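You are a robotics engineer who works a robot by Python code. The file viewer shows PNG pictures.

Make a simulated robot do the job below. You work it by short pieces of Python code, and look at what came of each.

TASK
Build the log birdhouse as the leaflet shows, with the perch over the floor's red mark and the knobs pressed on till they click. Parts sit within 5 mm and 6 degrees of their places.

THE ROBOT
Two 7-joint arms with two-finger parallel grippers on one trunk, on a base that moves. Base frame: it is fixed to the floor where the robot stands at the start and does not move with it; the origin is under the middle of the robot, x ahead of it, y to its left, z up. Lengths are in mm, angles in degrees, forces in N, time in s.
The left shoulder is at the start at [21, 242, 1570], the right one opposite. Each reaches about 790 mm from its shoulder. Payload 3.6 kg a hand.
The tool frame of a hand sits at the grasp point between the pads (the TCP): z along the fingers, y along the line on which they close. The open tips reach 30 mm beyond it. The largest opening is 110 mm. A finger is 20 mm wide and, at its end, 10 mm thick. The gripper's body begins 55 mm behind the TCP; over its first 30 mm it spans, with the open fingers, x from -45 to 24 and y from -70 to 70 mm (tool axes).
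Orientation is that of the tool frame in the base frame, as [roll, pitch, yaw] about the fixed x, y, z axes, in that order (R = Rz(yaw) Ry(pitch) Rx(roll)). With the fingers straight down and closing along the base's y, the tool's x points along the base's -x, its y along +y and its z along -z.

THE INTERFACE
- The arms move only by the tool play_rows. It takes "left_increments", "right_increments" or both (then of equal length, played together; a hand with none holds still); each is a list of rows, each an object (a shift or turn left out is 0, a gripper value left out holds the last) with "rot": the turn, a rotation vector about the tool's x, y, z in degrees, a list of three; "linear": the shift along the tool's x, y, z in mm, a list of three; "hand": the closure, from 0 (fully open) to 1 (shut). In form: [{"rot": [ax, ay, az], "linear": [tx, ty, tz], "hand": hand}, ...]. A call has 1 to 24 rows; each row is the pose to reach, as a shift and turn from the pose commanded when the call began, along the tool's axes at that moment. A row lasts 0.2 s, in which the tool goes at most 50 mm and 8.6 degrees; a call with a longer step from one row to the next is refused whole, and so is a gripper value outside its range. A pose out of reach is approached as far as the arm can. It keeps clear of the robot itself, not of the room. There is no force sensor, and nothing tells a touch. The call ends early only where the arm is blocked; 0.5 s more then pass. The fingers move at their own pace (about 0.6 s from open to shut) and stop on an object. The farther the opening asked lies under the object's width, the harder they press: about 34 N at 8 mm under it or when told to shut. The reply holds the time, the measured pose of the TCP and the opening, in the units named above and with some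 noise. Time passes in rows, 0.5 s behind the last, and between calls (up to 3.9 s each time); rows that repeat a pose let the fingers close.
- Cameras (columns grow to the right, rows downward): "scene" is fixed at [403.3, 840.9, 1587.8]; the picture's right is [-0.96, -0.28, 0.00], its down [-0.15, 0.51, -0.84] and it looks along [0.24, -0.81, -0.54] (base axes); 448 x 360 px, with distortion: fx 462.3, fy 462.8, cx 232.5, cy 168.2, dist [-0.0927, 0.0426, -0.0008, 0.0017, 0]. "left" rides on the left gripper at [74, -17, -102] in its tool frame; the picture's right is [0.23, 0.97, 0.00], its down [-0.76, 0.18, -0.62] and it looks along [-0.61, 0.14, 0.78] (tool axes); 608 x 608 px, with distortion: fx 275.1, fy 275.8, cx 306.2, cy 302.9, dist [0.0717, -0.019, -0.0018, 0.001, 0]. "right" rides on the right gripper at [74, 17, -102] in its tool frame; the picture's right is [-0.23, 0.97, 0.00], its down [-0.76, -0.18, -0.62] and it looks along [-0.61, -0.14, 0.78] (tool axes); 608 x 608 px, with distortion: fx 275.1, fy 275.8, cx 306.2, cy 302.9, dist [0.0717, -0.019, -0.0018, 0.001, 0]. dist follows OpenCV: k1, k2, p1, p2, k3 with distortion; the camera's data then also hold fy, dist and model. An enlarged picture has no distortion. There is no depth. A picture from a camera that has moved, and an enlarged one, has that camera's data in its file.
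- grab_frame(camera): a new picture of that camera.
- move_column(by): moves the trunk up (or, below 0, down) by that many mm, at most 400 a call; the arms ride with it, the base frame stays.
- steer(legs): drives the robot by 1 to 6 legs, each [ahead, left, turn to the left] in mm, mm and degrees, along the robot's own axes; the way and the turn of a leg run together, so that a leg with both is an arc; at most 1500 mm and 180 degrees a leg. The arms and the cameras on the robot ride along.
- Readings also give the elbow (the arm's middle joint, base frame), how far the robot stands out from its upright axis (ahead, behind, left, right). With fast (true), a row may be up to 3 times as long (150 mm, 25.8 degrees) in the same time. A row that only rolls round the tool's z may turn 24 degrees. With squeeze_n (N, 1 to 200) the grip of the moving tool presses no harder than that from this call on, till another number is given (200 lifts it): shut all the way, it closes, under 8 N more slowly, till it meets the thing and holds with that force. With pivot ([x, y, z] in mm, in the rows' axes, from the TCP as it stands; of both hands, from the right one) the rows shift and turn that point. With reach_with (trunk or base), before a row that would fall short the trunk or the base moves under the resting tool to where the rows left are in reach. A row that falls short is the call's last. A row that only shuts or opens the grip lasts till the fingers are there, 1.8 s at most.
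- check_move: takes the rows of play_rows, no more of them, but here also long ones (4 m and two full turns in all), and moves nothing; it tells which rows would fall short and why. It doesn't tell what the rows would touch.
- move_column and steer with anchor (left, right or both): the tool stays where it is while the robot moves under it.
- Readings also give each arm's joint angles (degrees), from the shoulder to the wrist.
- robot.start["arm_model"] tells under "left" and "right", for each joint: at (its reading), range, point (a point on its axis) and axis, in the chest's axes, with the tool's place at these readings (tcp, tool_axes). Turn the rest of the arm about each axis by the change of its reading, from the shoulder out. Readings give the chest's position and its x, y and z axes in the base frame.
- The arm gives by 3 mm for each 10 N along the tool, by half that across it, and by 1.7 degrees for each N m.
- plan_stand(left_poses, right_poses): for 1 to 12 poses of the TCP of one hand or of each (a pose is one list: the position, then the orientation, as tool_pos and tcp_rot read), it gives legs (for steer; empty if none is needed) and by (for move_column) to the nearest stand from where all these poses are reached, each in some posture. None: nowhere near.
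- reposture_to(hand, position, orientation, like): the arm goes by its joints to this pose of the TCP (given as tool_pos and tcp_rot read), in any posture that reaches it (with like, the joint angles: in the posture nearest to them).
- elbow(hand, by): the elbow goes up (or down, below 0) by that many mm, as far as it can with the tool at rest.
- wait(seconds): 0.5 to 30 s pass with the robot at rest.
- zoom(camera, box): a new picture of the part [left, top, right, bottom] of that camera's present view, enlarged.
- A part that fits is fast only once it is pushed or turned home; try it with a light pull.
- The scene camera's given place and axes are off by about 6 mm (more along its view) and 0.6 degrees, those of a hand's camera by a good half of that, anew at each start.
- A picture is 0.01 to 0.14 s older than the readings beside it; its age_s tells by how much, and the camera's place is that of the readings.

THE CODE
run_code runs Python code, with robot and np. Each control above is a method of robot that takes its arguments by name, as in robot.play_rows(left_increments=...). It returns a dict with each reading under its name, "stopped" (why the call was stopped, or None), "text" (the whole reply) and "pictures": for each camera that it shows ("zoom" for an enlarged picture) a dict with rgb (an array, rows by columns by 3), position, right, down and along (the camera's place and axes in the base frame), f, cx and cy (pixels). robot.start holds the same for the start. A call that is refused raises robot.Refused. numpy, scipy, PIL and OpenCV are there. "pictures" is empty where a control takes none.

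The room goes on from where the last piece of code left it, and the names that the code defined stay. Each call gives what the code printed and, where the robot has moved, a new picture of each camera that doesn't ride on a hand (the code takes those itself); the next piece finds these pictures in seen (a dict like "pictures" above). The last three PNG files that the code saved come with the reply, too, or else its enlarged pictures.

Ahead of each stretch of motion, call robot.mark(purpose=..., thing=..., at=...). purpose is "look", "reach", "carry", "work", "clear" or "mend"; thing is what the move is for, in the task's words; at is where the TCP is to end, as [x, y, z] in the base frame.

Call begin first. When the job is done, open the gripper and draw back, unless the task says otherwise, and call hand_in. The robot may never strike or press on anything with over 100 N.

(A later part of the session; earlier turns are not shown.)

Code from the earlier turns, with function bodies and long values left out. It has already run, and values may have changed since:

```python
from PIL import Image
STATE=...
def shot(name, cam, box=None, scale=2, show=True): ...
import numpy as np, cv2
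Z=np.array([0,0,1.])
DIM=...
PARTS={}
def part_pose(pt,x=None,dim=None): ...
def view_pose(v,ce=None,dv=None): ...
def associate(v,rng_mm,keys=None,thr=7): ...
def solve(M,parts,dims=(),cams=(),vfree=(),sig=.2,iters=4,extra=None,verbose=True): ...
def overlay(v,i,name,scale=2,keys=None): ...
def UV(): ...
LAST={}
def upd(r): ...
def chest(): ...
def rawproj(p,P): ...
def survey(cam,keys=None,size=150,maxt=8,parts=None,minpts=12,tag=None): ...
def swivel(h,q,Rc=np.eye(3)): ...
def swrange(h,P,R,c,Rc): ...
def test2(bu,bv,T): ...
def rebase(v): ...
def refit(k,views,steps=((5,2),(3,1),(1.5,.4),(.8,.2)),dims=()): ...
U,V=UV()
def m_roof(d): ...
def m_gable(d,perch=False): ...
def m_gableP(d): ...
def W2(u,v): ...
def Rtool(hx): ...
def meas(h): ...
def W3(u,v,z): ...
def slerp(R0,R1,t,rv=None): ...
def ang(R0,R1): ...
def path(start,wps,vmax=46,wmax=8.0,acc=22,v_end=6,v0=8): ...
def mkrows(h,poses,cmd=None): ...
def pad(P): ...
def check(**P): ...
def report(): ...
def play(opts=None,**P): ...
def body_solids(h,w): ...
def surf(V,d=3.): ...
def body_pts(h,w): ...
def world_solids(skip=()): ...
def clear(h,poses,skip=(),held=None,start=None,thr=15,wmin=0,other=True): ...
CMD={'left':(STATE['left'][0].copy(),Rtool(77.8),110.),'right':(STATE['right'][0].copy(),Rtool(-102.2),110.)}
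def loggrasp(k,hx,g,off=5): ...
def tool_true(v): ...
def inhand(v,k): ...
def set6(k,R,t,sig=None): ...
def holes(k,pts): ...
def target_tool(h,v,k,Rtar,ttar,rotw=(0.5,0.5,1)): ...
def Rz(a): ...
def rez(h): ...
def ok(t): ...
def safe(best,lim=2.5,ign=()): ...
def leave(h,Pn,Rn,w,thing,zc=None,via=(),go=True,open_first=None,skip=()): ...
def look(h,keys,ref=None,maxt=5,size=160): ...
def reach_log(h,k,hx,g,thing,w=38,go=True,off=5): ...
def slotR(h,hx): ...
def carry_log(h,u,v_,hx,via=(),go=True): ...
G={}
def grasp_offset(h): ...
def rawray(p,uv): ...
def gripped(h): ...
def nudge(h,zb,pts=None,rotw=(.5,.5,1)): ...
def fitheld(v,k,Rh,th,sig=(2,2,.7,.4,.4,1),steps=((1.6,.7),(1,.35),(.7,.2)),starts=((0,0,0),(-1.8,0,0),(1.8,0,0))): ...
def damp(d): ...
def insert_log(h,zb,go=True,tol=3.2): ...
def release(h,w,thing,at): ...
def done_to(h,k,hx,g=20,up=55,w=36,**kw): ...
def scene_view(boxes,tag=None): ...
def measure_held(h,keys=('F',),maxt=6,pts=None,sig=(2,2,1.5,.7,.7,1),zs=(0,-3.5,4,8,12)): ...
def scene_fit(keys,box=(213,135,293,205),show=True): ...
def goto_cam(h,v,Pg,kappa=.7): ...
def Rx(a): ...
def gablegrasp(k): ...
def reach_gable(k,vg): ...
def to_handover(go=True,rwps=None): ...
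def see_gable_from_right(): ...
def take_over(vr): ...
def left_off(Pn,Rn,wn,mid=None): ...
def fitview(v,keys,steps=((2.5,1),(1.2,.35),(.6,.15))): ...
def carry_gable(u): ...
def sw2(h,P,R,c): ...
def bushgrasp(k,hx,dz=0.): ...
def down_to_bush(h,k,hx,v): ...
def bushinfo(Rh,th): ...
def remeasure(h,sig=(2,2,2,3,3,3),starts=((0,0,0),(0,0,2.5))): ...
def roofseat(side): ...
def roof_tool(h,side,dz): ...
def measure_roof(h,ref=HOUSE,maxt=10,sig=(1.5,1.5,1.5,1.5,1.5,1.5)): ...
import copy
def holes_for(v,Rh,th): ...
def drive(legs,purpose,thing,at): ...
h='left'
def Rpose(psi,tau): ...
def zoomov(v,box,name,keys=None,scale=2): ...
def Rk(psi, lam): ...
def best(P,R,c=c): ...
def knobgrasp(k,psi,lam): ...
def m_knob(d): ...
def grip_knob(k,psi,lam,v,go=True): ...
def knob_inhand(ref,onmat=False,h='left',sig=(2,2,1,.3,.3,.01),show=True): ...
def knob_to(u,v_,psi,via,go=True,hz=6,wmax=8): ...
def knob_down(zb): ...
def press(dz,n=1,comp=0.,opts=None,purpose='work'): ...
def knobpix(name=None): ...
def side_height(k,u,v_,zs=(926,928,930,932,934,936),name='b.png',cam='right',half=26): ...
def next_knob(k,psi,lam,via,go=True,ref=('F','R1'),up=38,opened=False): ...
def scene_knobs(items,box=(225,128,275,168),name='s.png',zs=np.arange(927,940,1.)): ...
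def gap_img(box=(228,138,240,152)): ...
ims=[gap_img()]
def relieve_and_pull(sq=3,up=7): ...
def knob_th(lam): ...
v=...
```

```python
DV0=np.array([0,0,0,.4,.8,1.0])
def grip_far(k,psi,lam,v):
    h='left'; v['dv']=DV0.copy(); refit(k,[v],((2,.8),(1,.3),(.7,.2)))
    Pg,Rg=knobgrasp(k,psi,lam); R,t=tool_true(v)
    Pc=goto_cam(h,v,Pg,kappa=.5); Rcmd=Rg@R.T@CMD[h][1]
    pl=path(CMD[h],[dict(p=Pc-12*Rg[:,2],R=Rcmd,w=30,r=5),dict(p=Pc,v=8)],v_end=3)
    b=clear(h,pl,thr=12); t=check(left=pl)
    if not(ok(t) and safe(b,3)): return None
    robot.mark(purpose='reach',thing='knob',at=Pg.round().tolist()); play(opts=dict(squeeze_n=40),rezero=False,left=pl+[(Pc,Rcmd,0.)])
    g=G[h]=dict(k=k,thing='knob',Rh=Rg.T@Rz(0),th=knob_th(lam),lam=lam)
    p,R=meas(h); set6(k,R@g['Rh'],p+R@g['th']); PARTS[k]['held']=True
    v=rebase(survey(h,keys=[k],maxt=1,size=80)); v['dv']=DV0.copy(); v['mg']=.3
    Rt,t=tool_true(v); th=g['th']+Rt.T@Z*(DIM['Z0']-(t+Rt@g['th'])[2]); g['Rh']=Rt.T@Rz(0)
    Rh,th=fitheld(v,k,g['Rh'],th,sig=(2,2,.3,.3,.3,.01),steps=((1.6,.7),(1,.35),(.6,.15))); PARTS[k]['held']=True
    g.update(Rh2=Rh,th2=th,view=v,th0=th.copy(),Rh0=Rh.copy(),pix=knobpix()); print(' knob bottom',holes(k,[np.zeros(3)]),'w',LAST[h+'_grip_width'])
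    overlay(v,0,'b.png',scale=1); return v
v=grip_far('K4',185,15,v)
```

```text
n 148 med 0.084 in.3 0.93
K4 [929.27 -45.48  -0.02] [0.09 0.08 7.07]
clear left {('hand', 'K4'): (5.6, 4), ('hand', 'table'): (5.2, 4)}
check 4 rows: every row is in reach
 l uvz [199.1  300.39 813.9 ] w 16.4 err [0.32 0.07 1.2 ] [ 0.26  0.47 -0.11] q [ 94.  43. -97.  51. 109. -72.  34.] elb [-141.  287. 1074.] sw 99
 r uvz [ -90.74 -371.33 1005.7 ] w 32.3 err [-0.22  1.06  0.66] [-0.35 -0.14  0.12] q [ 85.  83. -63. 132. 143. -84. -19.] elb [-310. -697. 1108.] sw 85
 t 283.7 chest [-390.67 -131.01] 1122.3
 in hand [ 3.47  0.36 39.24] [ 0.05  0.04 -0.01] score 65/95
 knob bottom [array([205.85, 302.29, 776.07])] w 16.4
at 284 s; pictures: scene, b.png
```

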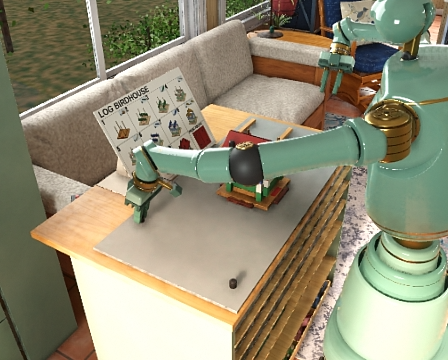

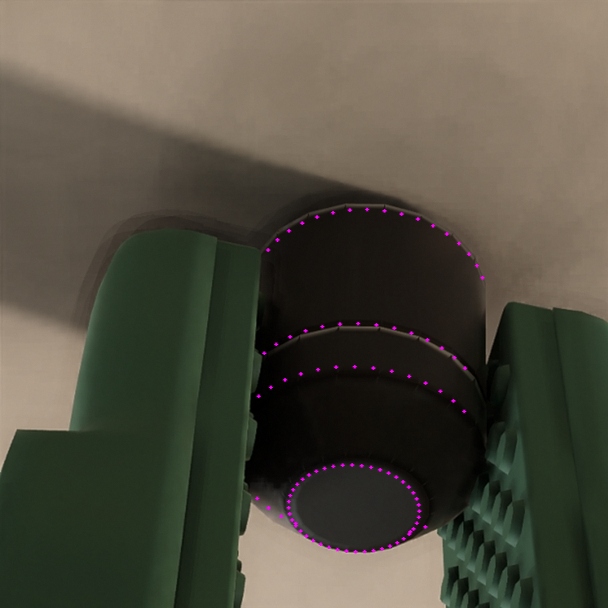

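```python
v=knob_to(50,-50,95,lambda p0,R0,Pt,Rt:[dict(p=p0+[0,0,50]-5*U,R=slerp(R0,Rt,.06),r=35),dict(p=W3(115,120,1020),R=slerp(R0,Rt,.62),r=90),dict(p=W3(58,-15,1025),R=slerp(R0,Rt,.97),r=25)],hz=7)
g=G[h]; im=knobpix(); 
def shift(a,b,box=(230,300,420,470)):
    x0,y0,x1,y1=box; A=cv2.cvtColor(a.astype(np.uint8),cv2.COLOR_RGB2GRAY); B=cv2.cvtColor(b.astype(np.uint8),cv2.COLOR_RGB2GRAY)
    e=lambda I:cv2.GaussianBlur(cv2.Canny(cv2.normalize(np.sqrt(I.astype(np.float32)),None,0,255,cv2.NORM_MINMAX).astype(np.uint8),15,40).astype(np.float32),(0,0),1.5)
    r=cv2.matchTemplate(e(B),e(A)[y0:y1,x0:x1],cv2.TM_CCORR_NORMED); _,m,_,l=cv2.minMaxLoc(r); return l[0]-x0,l[1]-y0,round(m,2)
Image.fromarray(np.concatenate([g['pix'],im],1).astype(np.uint8)).save('a.png')
shot('s','scene',[225,110,285,158],scale=2);
```

```text
clear left {('held', 'table'): (16.6, 1), ('held', 'F'): (8.6, 16), ('hand', 'F'): (15.9, 16), ('held', 'R2'): (18.1, 16)}
check 17 rows: every row is in reach
[(51, 97, 33), (62, 70, 35), (48, 67, 35), (35, 71, 29), (30, 82, 16), (35, 77, 18), (36, 77, 18)]
 l uvz [ 50.77 -44.51 988.6 ] w 16.4 err [ 1.39 -0.71  0.06] [ 0.   -0.    0.22] q [108.  32. -88.  98. 129. -98.  11.] elb [-107.  234. 1150.] sw 89
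 r uvz [ -90.72 -371.42 1005.6 ] w 32.3 err [-0.22  0.96  0.56] [-0.35 -0.14  0.12] q [ 85.  83. -63. 132. 142. -84. -20.] elb [-311. -696. 1110.] sw 85
 t 288.1 chest [-391.09 -130.08] 1123.9
 view dv [ 0.1   0.07  0.22 -1.43  0.55 -0.54] n 255 med 0.06
 in hand [ 3.83  0.42 38.7 ] [ 0.07  0.02 -0.02] score 71/106
 knob bottom [array([ 50.46, -50.27, 949.49])] w 16.4
at 288 s; pictures: scene, b.png, a.png, s.png
```

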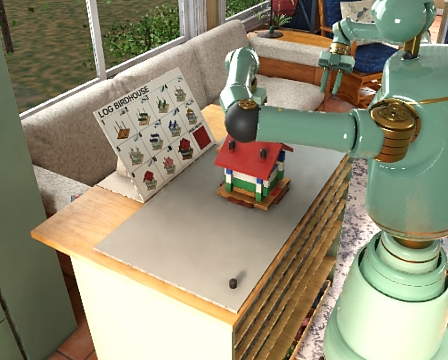

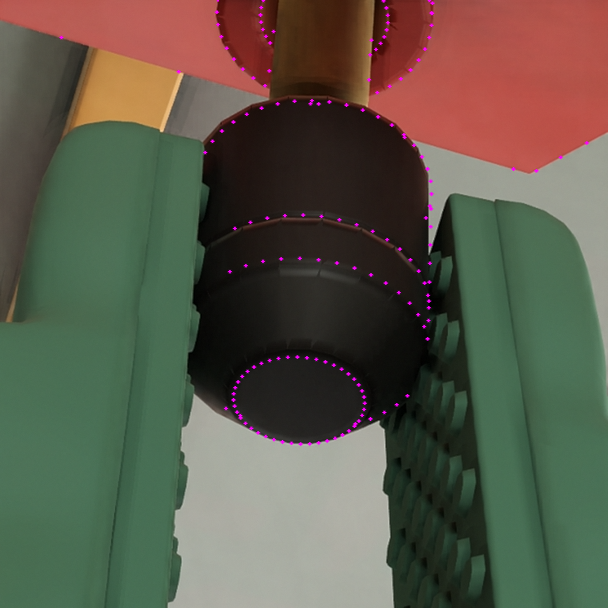

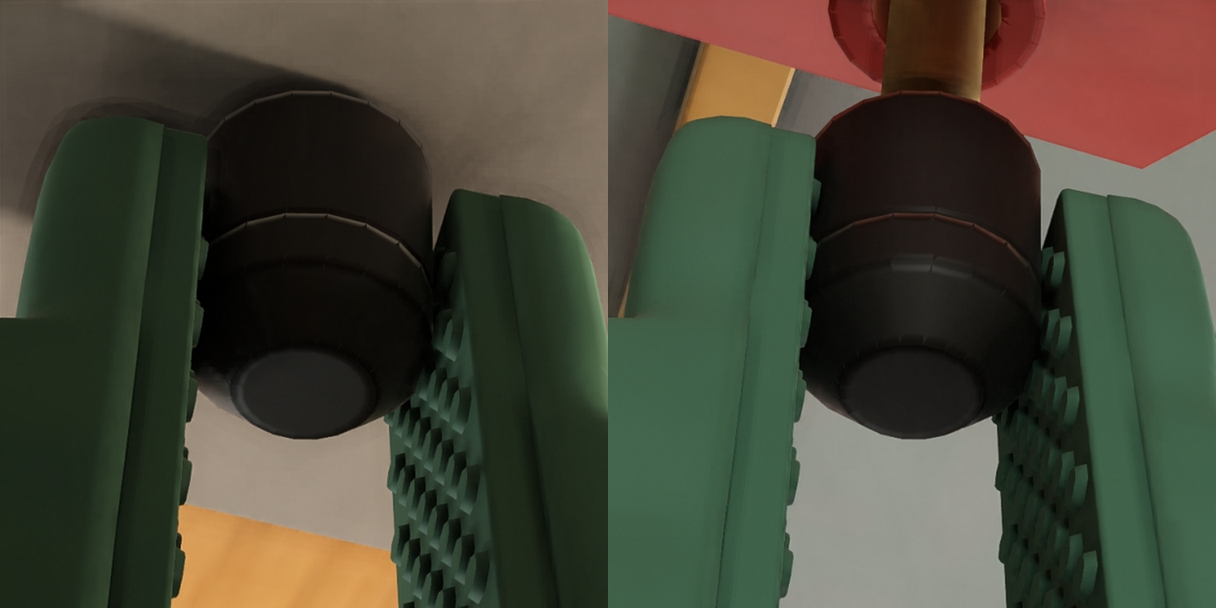

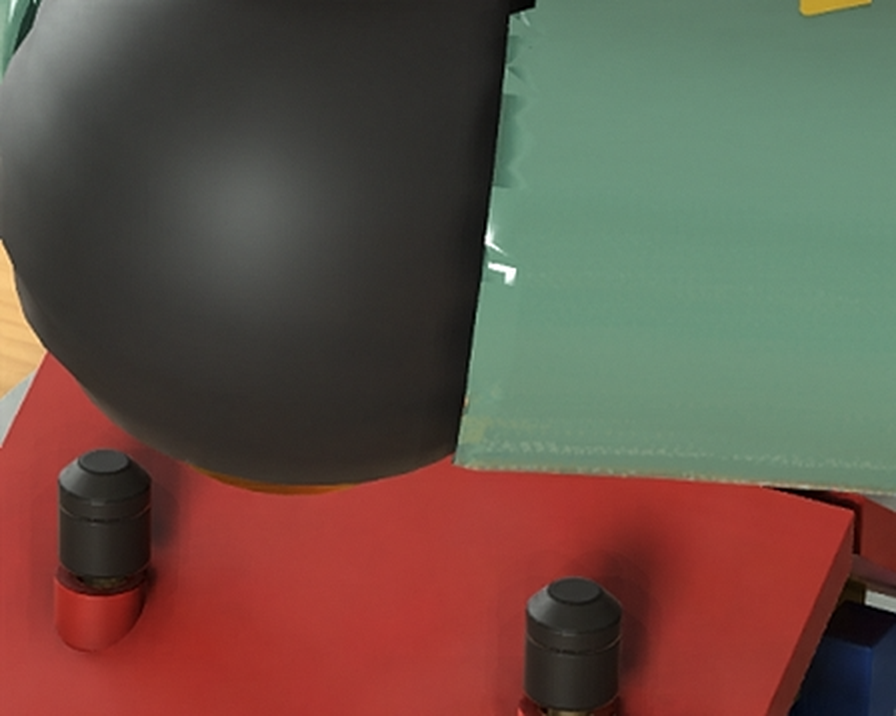

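```python
g['th2']=(g['th2']+g['th0'])/2; g['Rh2']=g['Rh0']; R,t=tool_true(g['view']); set6(g['k'],R@g['Rh2'],t+R@g['th2']); PARTS[g['k']]['held']=True
v=knob_down(931.)
im=knobpix(); Image.fromarray(np.concatenate([g['pix'],im],1).astype(np.uint8)).save('a.png')
```

```text
corr [ -0.51   0.54 -18.27] tilt [ 0.12 -0.34  0.  ] gap 6.236039456199933
 l uvz [ 49.65 -45.89 970.5 ] w 16.4 err [ 0.06 -2.11  0.2 ] [ 0.26 -0.07  0.3 ] q [106.  32. -88.  99. 126. -96.  11.] elb [-106.  237. 1140.] sw 89
 r uvz [ -90.67 -371.62 1005.5 ] w 32.3 err [-0.22  0.76  0.46] [-0.35 -0.14  0.12] q [ 85.  83. -63. 132. 142. -84. -20.] elb [-311. -696. 1110.] sw 85
 t 289.4 chest [-390.95 -130.25] 1123.8
 view dv [ 0.09  0.02  0.09 -0.44  0.79  0.69] n 197 med 0.08
 in hand [ 3.8   0.36 38.71] [ 0.1  -0.01 -0.02] score 69/101
 knob bottom [array([ 50.25, -51.01, 932.61])] w 16.4
at 289 s; pictures: scene, b.png, a.png
```

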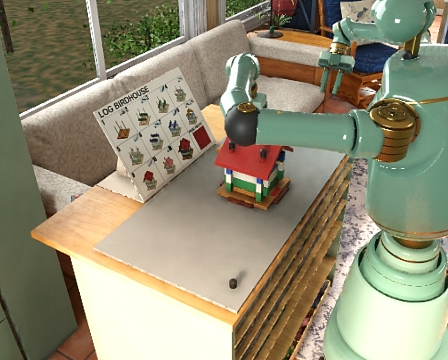

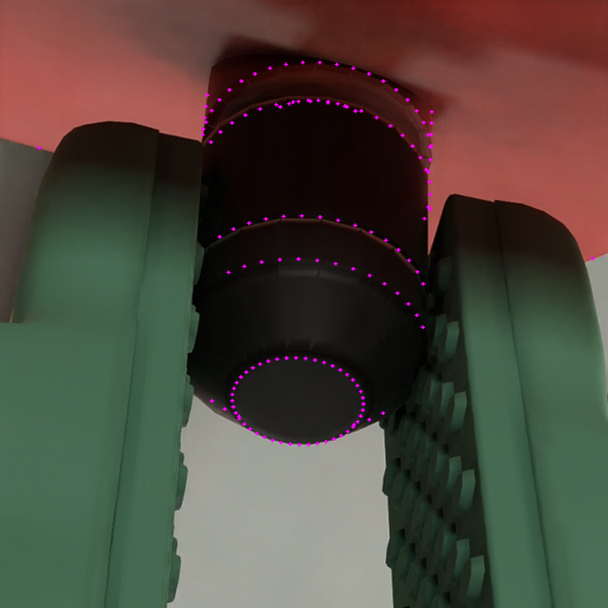

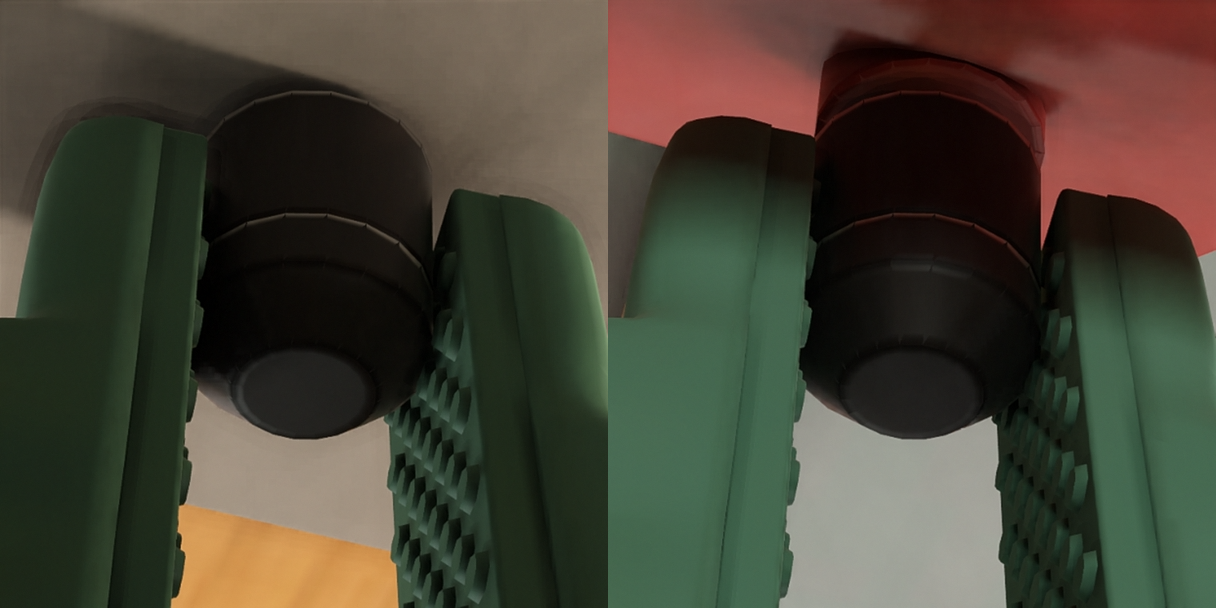

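```python
r=press(9,n=4,comp=.05)
v=knob_inhand(ref=['F','R1','R2'])
im1=knobpix(); Image.fromarray(np.concatenate([im,im1],1).astype(np.uint8)).save('a.png')
```

```text
cmd z 961.3 read z 968.0 err [ 0.8 -2.4  6.7] w 16.4 None [-0.09 -0.41  0.3 ]
 view dv [ 0.1   0.08  0.11 -1.04  1.22 -0.01] n 180 med 0.07
 in hand [ 3.89  0.36 38.46] [ 0.01 -0.   -0.  ] score 78/106
 knob bottom [array([ 50.58, -51.29, 929.64])] w 16.4
at 290 s; pictures: scene, b.png, a.png
```

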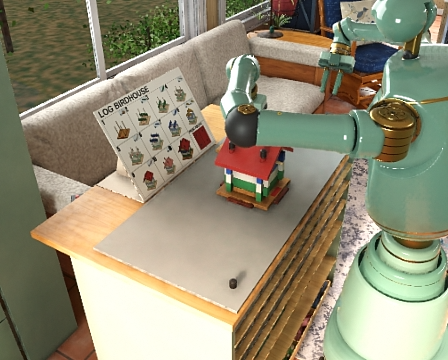

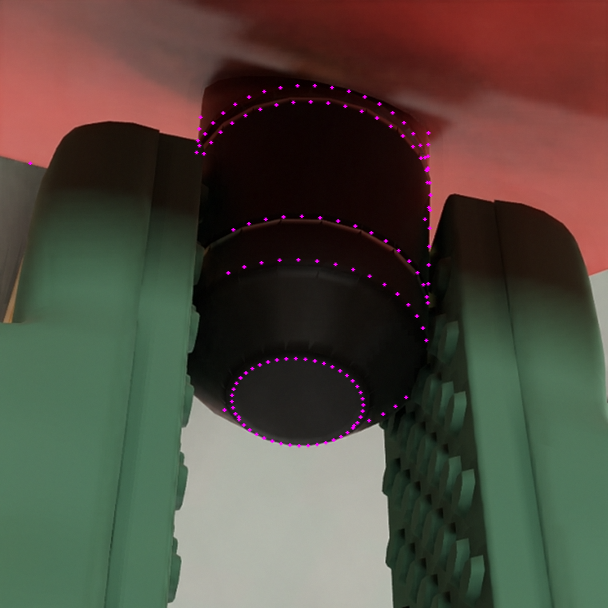

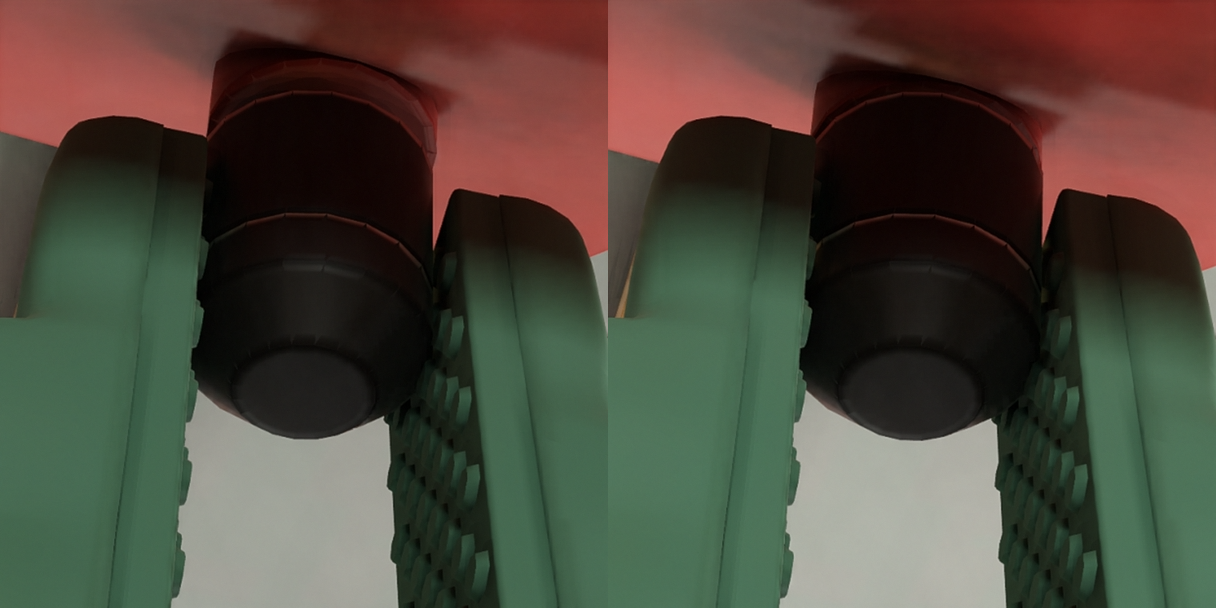

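```python
relieve_and_pull(sq=2,up=7)
im2=knobpix(); Image.fromarray(np.concatenate([im1,im2],1).astype(np.uint8)).save('a.png')
```

```text
l uvz [ 50.73 -46.57 968.1 ] w 16.4 err [ 0.2 -0.2  0.1] [ 0.14 -0.15  0.32] q [106.  32. -88.  99. 126. -96.  11.] elb [-107.  237. 1137.] sw 88
 r uvz [ -90.66 -371.21 1005.5 ] w 32.3 err [-0.12  1.16  0.46] [-0.35 -0.14  0.12] q [ 85.  83. -63. 132. 142. -84. -20.] elb [-311. -696. 1110.] sw 85
 t 291.0 chest [-390.71 -130.81] 1125.4
 l uvz [ 50.02 -47.96 973.2 ] w 17.5 err [-0.8 -1.4 -1.8] [0.27 0.03 0.07] q [106.  31. -88.  98. 127. -96.  11.] elb [-107.  232. 1139.] sw 89
 r uvz [ -90.76 -371.23 1006.  ] w 32.3 err [-0.22  1.16  0.96] [-0.37 -0.22  0.06] q [ 85.  83. -63. 132. 142. -84. -20.] elb [-311. -696. 1110.] sw 85
 t 292.2 chest [-390.74 -130.71] 1125.6
hand rose 5.100000000000023
at 292 s; pictures: scene, a.png
```

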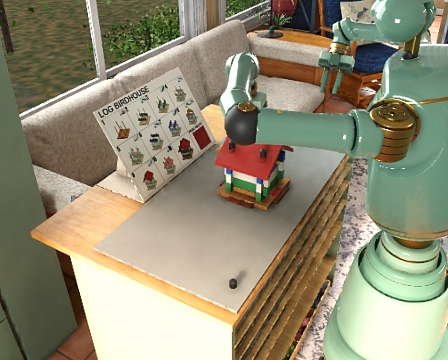

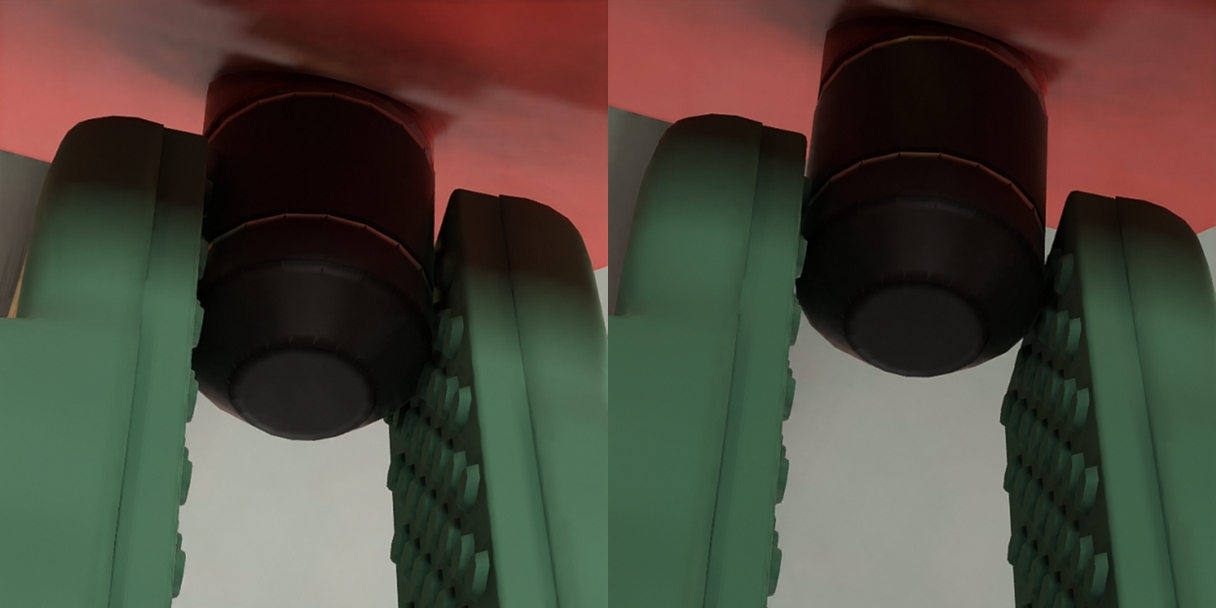

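```python
set6('K4',Rz(0),W3(50,-50,931.05))
v=next_knob('K1',105,15,lambda p0,R0,Ph,Rg:[dict(p=p0-R0[:,2]*52,r=28),dict(p=W3(-70,230,1015),R=slerp(R0,Rg,.7),w=34,r=120)],ref=None)
```

```text
clear left {('hand', 'K4'): (20.4, 1)}
check 14 rows: every row is in reach
[(36, 77, 18), (26, 93, 6), (23, 90, -4), (24, 110, -40), (36, 103, -54), (38, 101, -55)]
 l uvz [ 50.11 -48.35 972.9 ] w 31.7 err [ 0.  -0.4 -0.3] [0.17 0.04 0.07] q [106.  31. -88.  98. 127. -96.  11.] elb [-107.  232. 1139.] sw 89
 r uvz [ -90.72 -371.42 1005.7 ] w 32.3 err [-0.22  0.96  0.66] [-0.35 -0.14  0.12] q [ 85.  83. -63. 132. 142. -84. -20.] elb [-311. -696. 1110.] sw 85
 t 292.7 chest [-390.64 -130.69] 1125.6
 l uvz [-145.17  397.68  852.8 ] w 33.9 err [-2.22 -3.1   2.22] [-0.   0.1  0.3] q [ 105.  106. -105.  106.  126.  -88.  -52.] elb [-450.  400. 1106.] sw 98
 r uvz [ -90.72 -371.42 1005.7 ] w 32.3 err [-0.22  0.96  0.66] [-0.35 -0.14  0.12] q [ 85.  83. -63. 132. 143. -84. -19.] elb [-309. -699. 1111.] sw 85
 t 296.4 chest [-390.09 -129.95] 1123.4
n 135 med 0.092 in.3 0.9
K1 [612.71 111.83   0.  ] [0.08 0.11 7.07]
[-0.44 -3.26 -0.04]
at 296 s; pictures: scene, a.png, b.png
```

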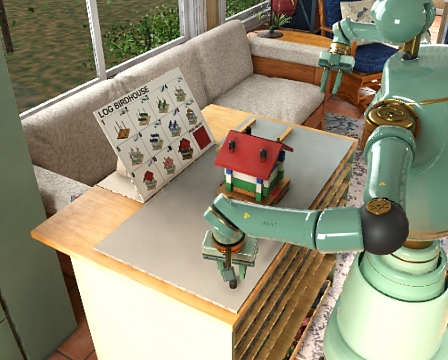

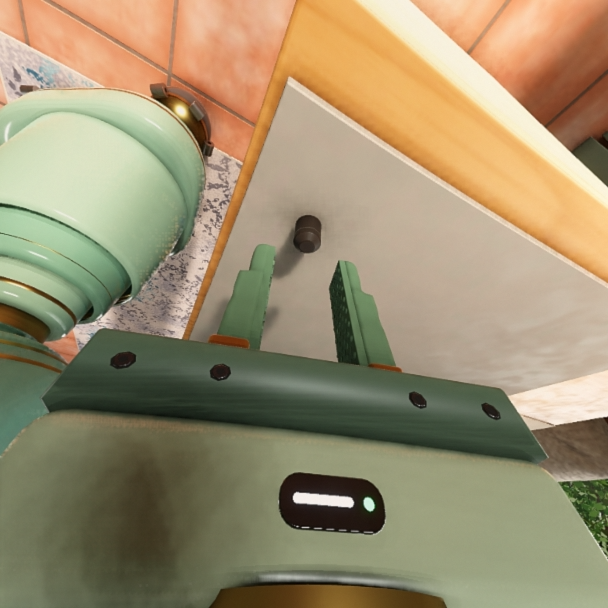

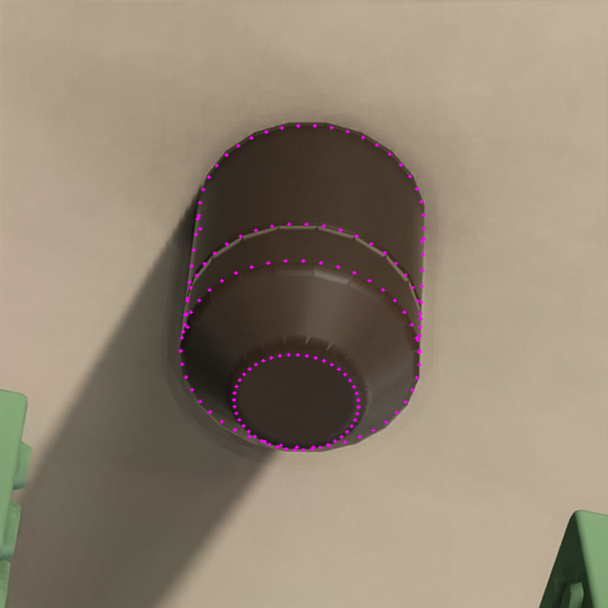

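```python
k='K1'; keep=copy.deepcopy(PARTS[k]); R_,t_=part_pose(PARTS[k]); o,_=view_pose(v); ray=(t_-o)/np.linalg.norm(t_-o)
uv,_=rawproj(v['full'],t_[None]+[0,0,10]); x,y=uv[0]; v['tiles'].append(shot('zz',h,[x-26,y-26,x+26,y+26],show=False)); rebase(v)
for s_ in (-4,0,4):
    set6(k,Rz(0),t_+s_*ray,(6,6,6,.01,.01,.01))
    for rng,sg in ((.8,.4),(.5,.15),(.4,.1)):
        M=associate(v,rng,[k],thr=5); sd=solve(M,[k],sig=sg,verbose=False)
    print(s_,PARTS[k]['x'][:3],sd[('p',k)][:3])
PARTS[k]=keep
```

```text
-4 [612.48 112.96 777.46] [0.1  0.42 0.52]
0 [612.51 112.77 777.17] [0.1  0.42 0.52]
4 [612.53 112.68 777.06] [0.1  0.43 0.52]
at 296 s; pictures: 1050_zoom.png
```

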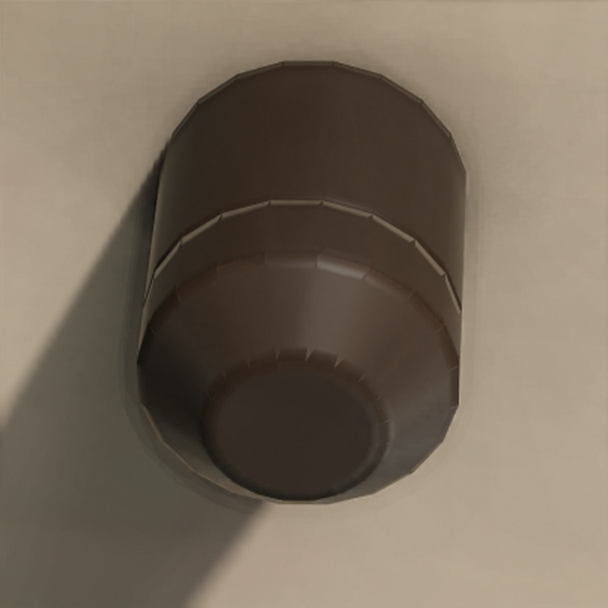

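```python
DV0=np.array([0,0,0,.4,1.5,-.6])
v=grip_far('K1',105,15,v)
```

```text
n 128 med 0.109 in.3 0.95
K1 [613.02 113.77  -0.01] [0.08 0.11 7.07]
clear left {('hand', 'K1'): (5.8, 4), ('hand', 'table'): (6.1, 4)}
check 4 rows: every row is in reach
 l uvz [-141.52  389.79  813.7 ] w 16.7 err [-1.02 -0.03 -0.  ] [ 0.3  -0.09  0.27] q [ 102.  104. -110.  106.  120.  -78.  -56.] elb [-438.  402. 1103.] sw 103
 r uvz [ -90.74 -371.33 1005.7 ] w 32.3 err [-0.22  1.06  0.66] [-0.35 -0.14  0.12] q [ 85.  83. -63. 132. 143. -84. -19.] elb [-309. -699. 1111.] sw 85
 t 298.1 chest [-390.11 -129.85] 1123.4
 in hand [ 5.9   0.   36.96] [-0.02 -0.05  0.  ] score 65/95
 knob bottom [array([-140.39,  387.83,  775.85])] w 16.7
at 298 s; pictures: scene, b.png
```

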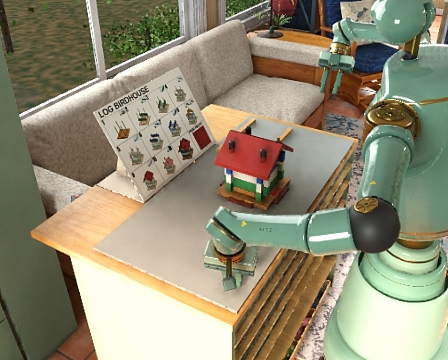

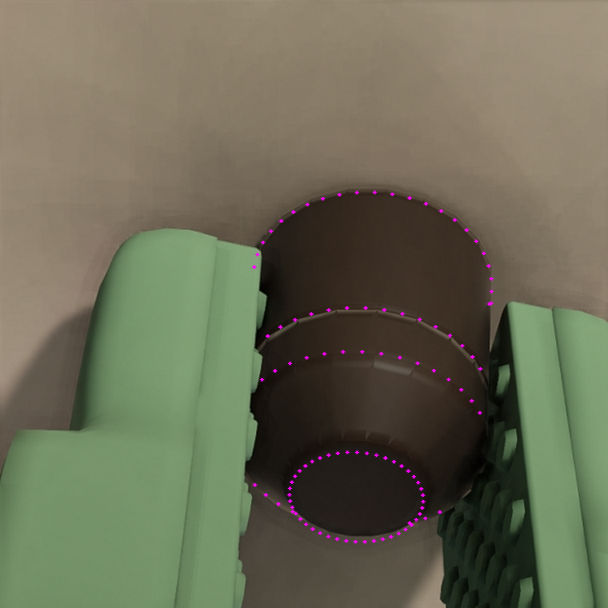

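```python
v=knob_to(-50,-50,95,lambda p0,R0,Pt,Rt:[dict(p=p0+[0,0,50]-8*V,R=slerp(R0,Rt,.06),r=35),dict(p=W3(-75,170,1022),R=slerp(R0,Rt,.62),r=90),dict(p=W3(-53,-15,1025),R=slerp(R0,Rt,.97),r=25)],hz=7)
g=G[h]
if v is not None:
    keep=dict(PARTS[k]); vs=rebase(survey('right',keys=['F','R2'],maxt=4,size=80)); uv,_=rawproj(vs['full'],W3(-50,-50,950)[None]); x,y=uv[0]
    vs['tiles'].append(shot('zz','right',[x-26,y-26,x+26,y+26],show=False)); rebase(vs); vs['mg']=-2.5; fitview(vs,['F','R2'],steps=((2.5,1),(1.2,.35),(.7,.2)))
    overlay(vs,len(vs['tiles'])-1,'a.png',scale=2)
```

```text
clear left {('held', 'table'): (18.3, 1), ('held', 'F'): (8.6, 16), ('hand', 'F'): (14.4, 16), ('held', 'R2'): (18.1, 16)}
check 17 rows: every row is in reach
[(37, 108, -58), (26, 108, -46), (17, 107, -27), (16, 101, -1), (21, 110, 9), (22, 110, 14), (22, 110, 14)]
 l uvz [-48.58 -48.83 986.  ] w 16.7 err [ 1.11 -2.11 -0.97] [0.31 0.05 0.2 ] q [112.  38. -89. 122. 128. -93.  26.] elb [-125.  264. 1157.] sw 92
 r uvz [ -90.84 -371.35 1005.7 ] w 32.3 err [-0.32  1.06  0.66] [-0.35 -0.14  0.12] q [ 85.  83. -63. 132. 143. -84. -19.] elb [-309. -695. 1108.] sw 85
 t 302.1 chest [-390.05 -130.56] 1121.7
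 view dv [-0.05  0.02  0.19  0.16  1.58 -0.55] n 194 med 0.09
 in hand [ 5.68  0.1  37.46] [-0.01 -0.01  0.  ] score 68/104
 knob bottom [array([-48.05, -51.26, 947.86])] w 16.7
 view dv [-0.17  0.01  0.07  0.35 -0.42  0.68] n 292 med 0.12
at 302 s; pictures: scene, b.png, a.png
```

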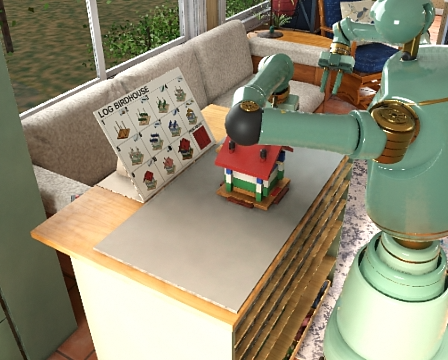

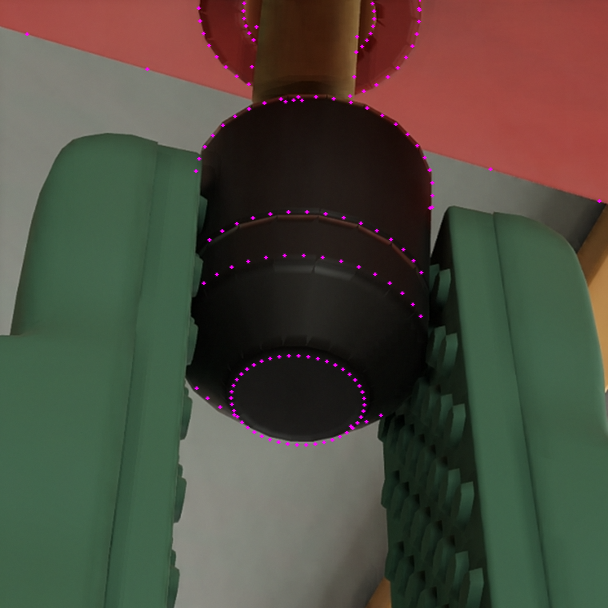

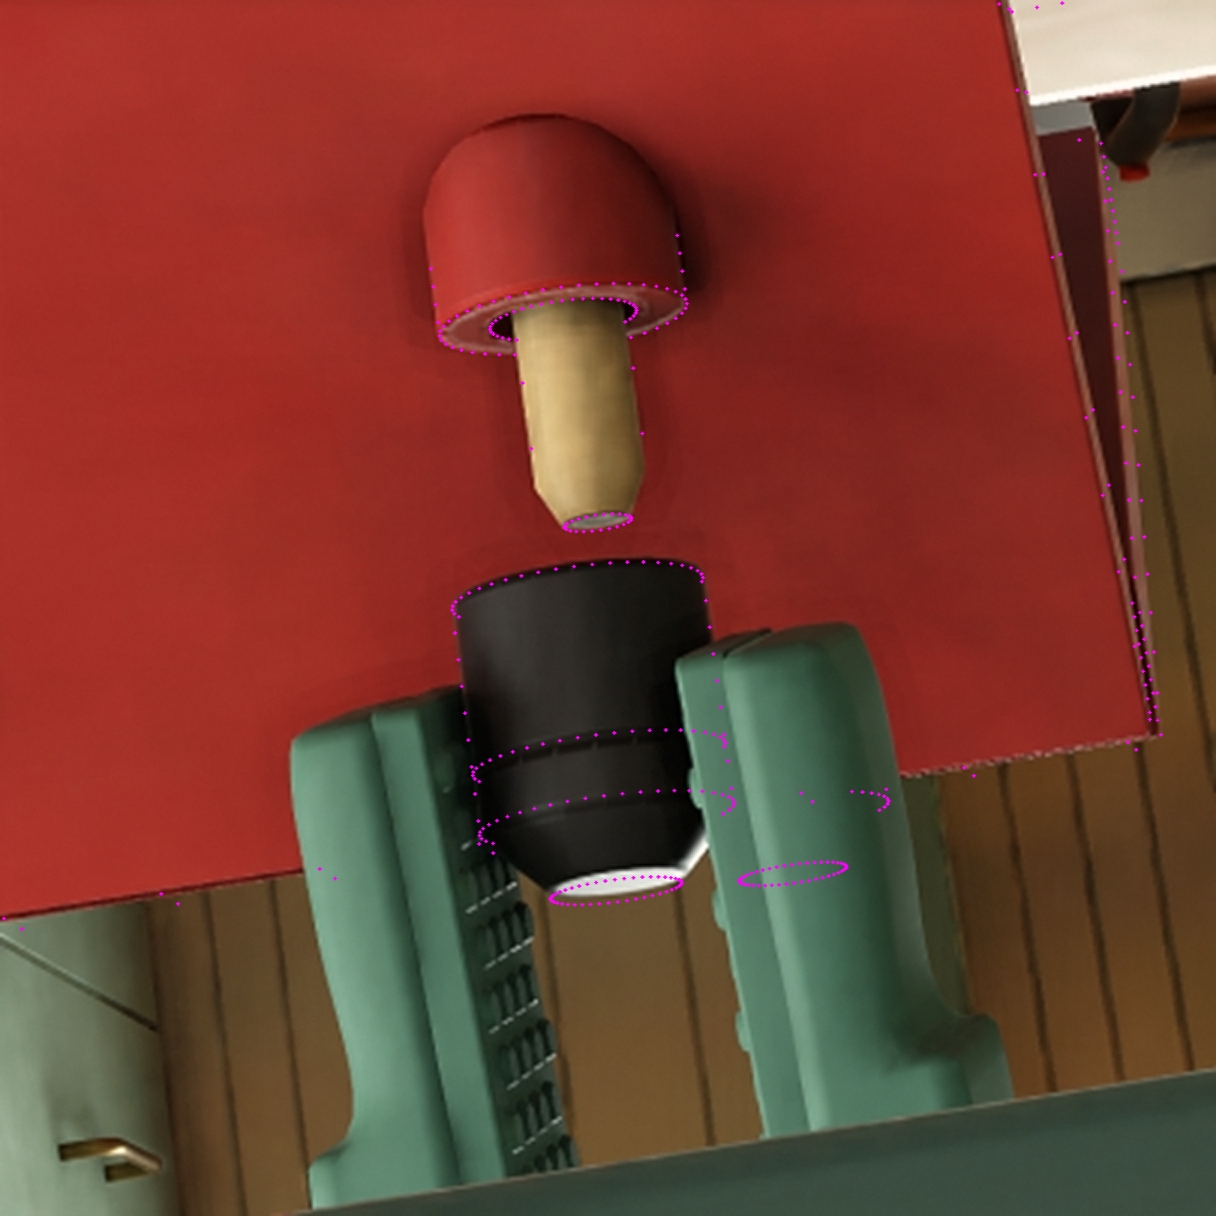

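```python
DIM['KH']=21.0
v=knob_down(931.5)
def rshot():
    uv,_=rawproj(shot('zf','right',None,show=False),W3(-50,-50,940)[None]); x,y=uv[0]
    return np.asarray(shot('zz','right',[x-26,y-26,x+26,y+26],show=False)['rgb']).astype(np.uint8)
ims=[rshot()]; Image.fromarray(ims[0]).save('a.png')
```

```text
corr [ -1.77   1.63 -16.35] tilt [ 0.08 -0.29  0.  ] gap 4.815631062697776
 l uvz [-48.77 -47.13 970.6 ] w 16.7 err [ 2.66 -1.32  0.47] [0.04 0.22 0.22] q [110.  38. -90. 122. 124. -92.  26.] elb [-125.  266. 1148.] sw 91
 r uvz [ -90.81 -371.44 1005.7 ] w 32.3 err [-0.32  0.96  0.66] [-0.35 -0.14  0.12] q [ 85.  83. -63. 132. 143. -84. -19.] elb [-309. -695. 1108.] sw 84
 t 303.6 chest [-390.03 -130.66] 1121.7
 view dv [ 0.07  0.02  0.24 -1.29  1.5  -1.05] n 127 med 0.08
 in hand [ 5.72  0.03 37.09] [ 0.01 -0.02 -0.  ] score 96/117
 knob bottom [array([-49.6 , -49.7 , 932.11])] w 16.7
at 304 s; pictures: scene, b.png, a.png
```

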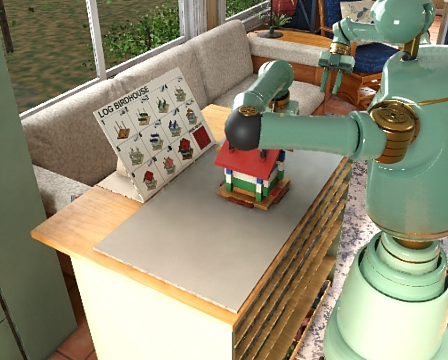

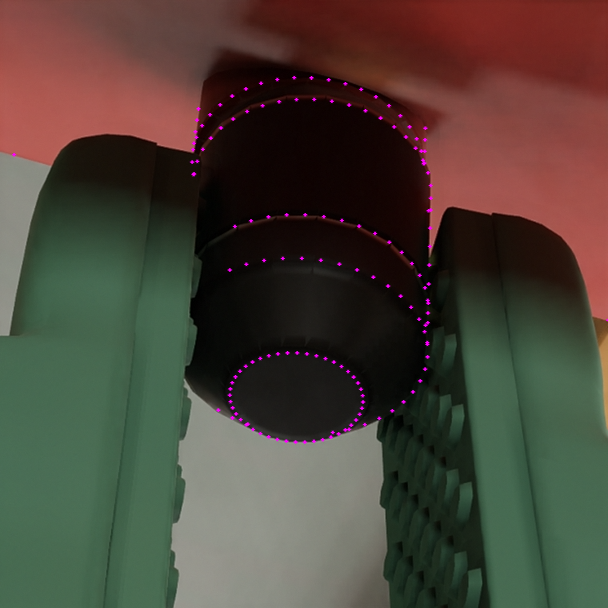

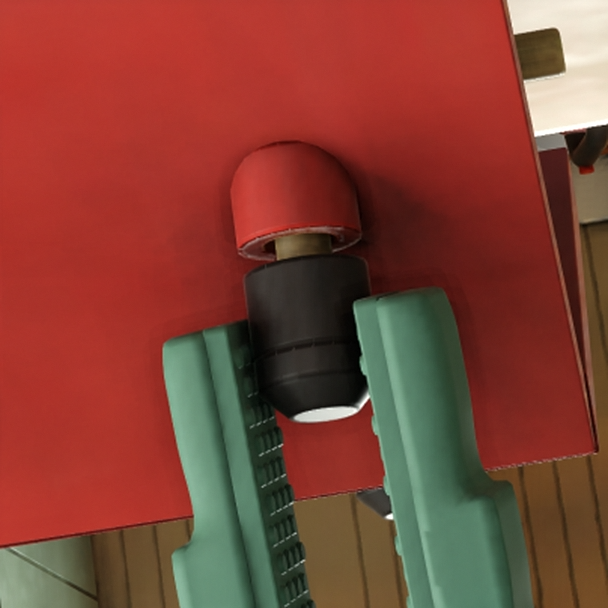

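```python
p0,R0,w0=CMD[h]; e=STATE[h][0]-p0
P=p0+np.array([e[0]*.6,e[1]*.5,-8.])
robot.mark(purpose='work',thing='knob',at=P.round().tolist())
play(rezero=False,left=[(p0+(P-p0)*a,R0,0.) for a in (.3,.6,.85,1)]); ims.append(rshot())
if 3<STATE[h][0][2]-CMD[h][0][2]<9:
    relieve_and_pull(sq=2,up=7); ims.append(rshot())
Image.fromarray(np.concatenate([a[100:480,130:480] for a in ims],1)).resize((350*len(ims)*3//2,570),Image.LANCZOS).save('a.png')
```

```text
l uvz [-50.48 -47.73 968.5 ] w 16.7 err [-0.74 -0.86  6.37] [0.04 0.22 0.22] q [109.  38. -90. 122. 124. -92.  26.] elb [-124.  264. 1146.] sw 91
 r uvz [ -91.91 -370.67 1005.1 ] w 32.3 err [-1.22  1.96  0.06] [-0.25 -0.17  0.22] q [ 85.  83. -63. 132. 143. -84. -19.] elb [-309. -695. 1108.] sw 85
 t 304.6 chest [-391.13 -130.8 ] 1121.6
 l uvz [-50.43 -47.92 968.5 ] w 16.7 err [ 0.  -0.2  0. ] [0.34 0.18 0.32] q [110.  38. -90. 122. 124. -92.  26.] elb [-125.  266. 1148.] sw 91
 r uvz [ -91.45 -370.46 1005.  ] w 32.3 err [-0.72  2.06 -0.04] [-0.25 -0.17  0.22] q [ 85.  83. -63. 132. 143. -85. -19.] elb [-309. -695. 1108.] sw 85
 t 305.2 chest [-390.51 -130.35] 1121.3
 l uvz [-49.09 -48.85 974.1 ] w 17.8 err [ 1.1 -1.4 -1.4] [ 0.18 -0.19  0.02] q [110.  38. -90. 122. 125. -92.  26.] elb [-121.  263. 1152.] sw 91
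 r uvz [ -91.05 -371.29 1005.2 ] w 32.3 err [-0.52  1.16  0.16] [-0.25 -0.17  0.12] q [ 85.  83. -63. 132. 143. -85. -19.] elb [-309. -698. 1110.] sw 84
 t 306.4 chest [-390.01 -130.75] 1121.5
hand rose 5.600000000000023
at 306 s; pictures: scene, a.png
```

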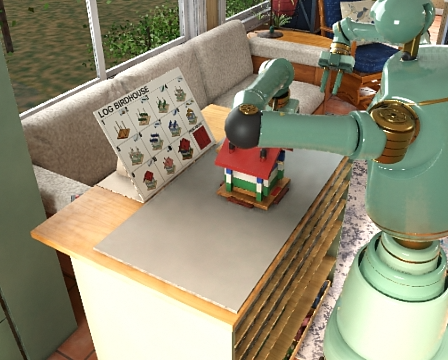

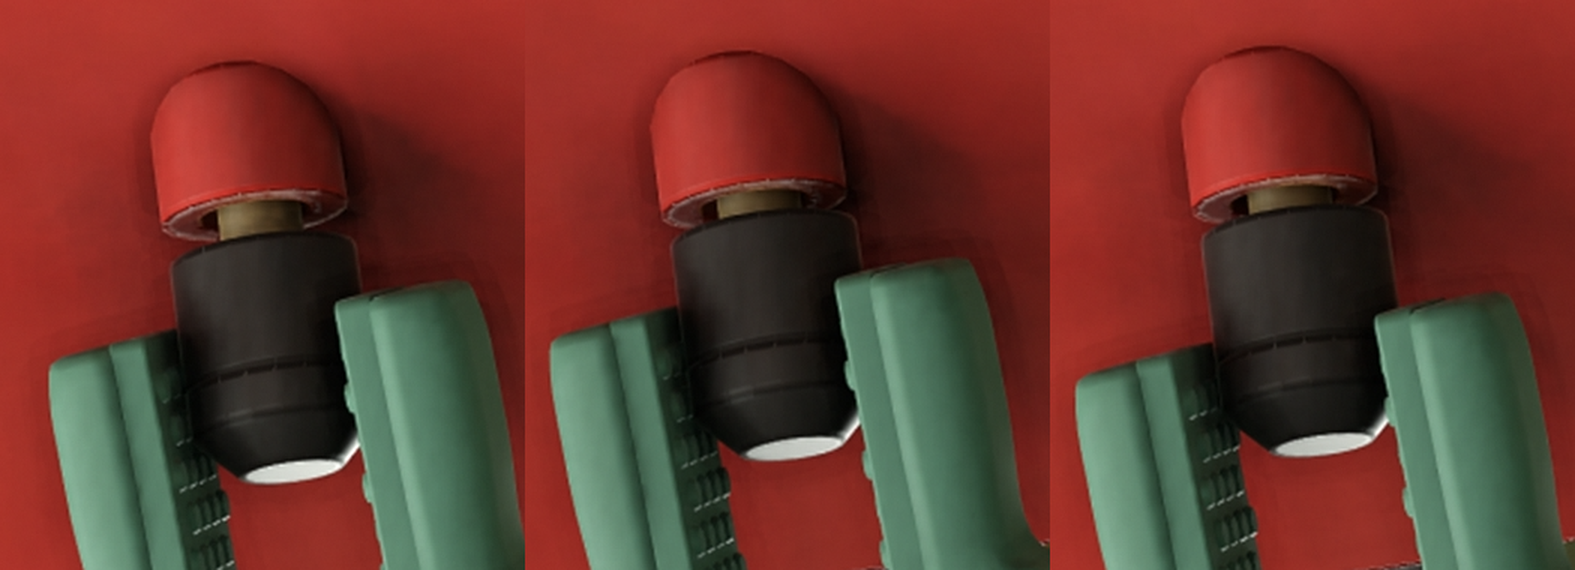

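```python
set6('K1',Rz(0),W3(-50,-50,931.05))
print(side_height('K1',-50,-50,zs=(929,930,931,932,933),name='a.png'))
print(scene_knobs([('K2',-50,50),('K3',50,50)],box=(225,133,275,173),zs=np.arange(929,934,.7)))
```

```text
view dv [-0.17 -0.19  0.04 -0.94  0.61 -0.28] n 253 med 0.18
 side fit [(37.6, 929.11), (79.9, 930.87), (79.9, 930.9), (80.7, 931.03), (46.5, 931.81)] -> [array([-49.84, -49.99, 931.03])]
931.03
 view dv [ 0.   -0.   -0.02 -0.69  1.12  0.58] n 120 med 0.20
K2 [(73.9, 932.23), (73.2, 932.16), (61.7, 931.96), (60.6, 932.5), (51.2, 932.98)]
K3 [(38.9, 931.27), (38.0, 931.2), (37.6, 932.41), (37.5, 932.48), (37.2, 932.38)]
[932.23, 931.27]
at 306 s; pictures: a.png, s.png
```

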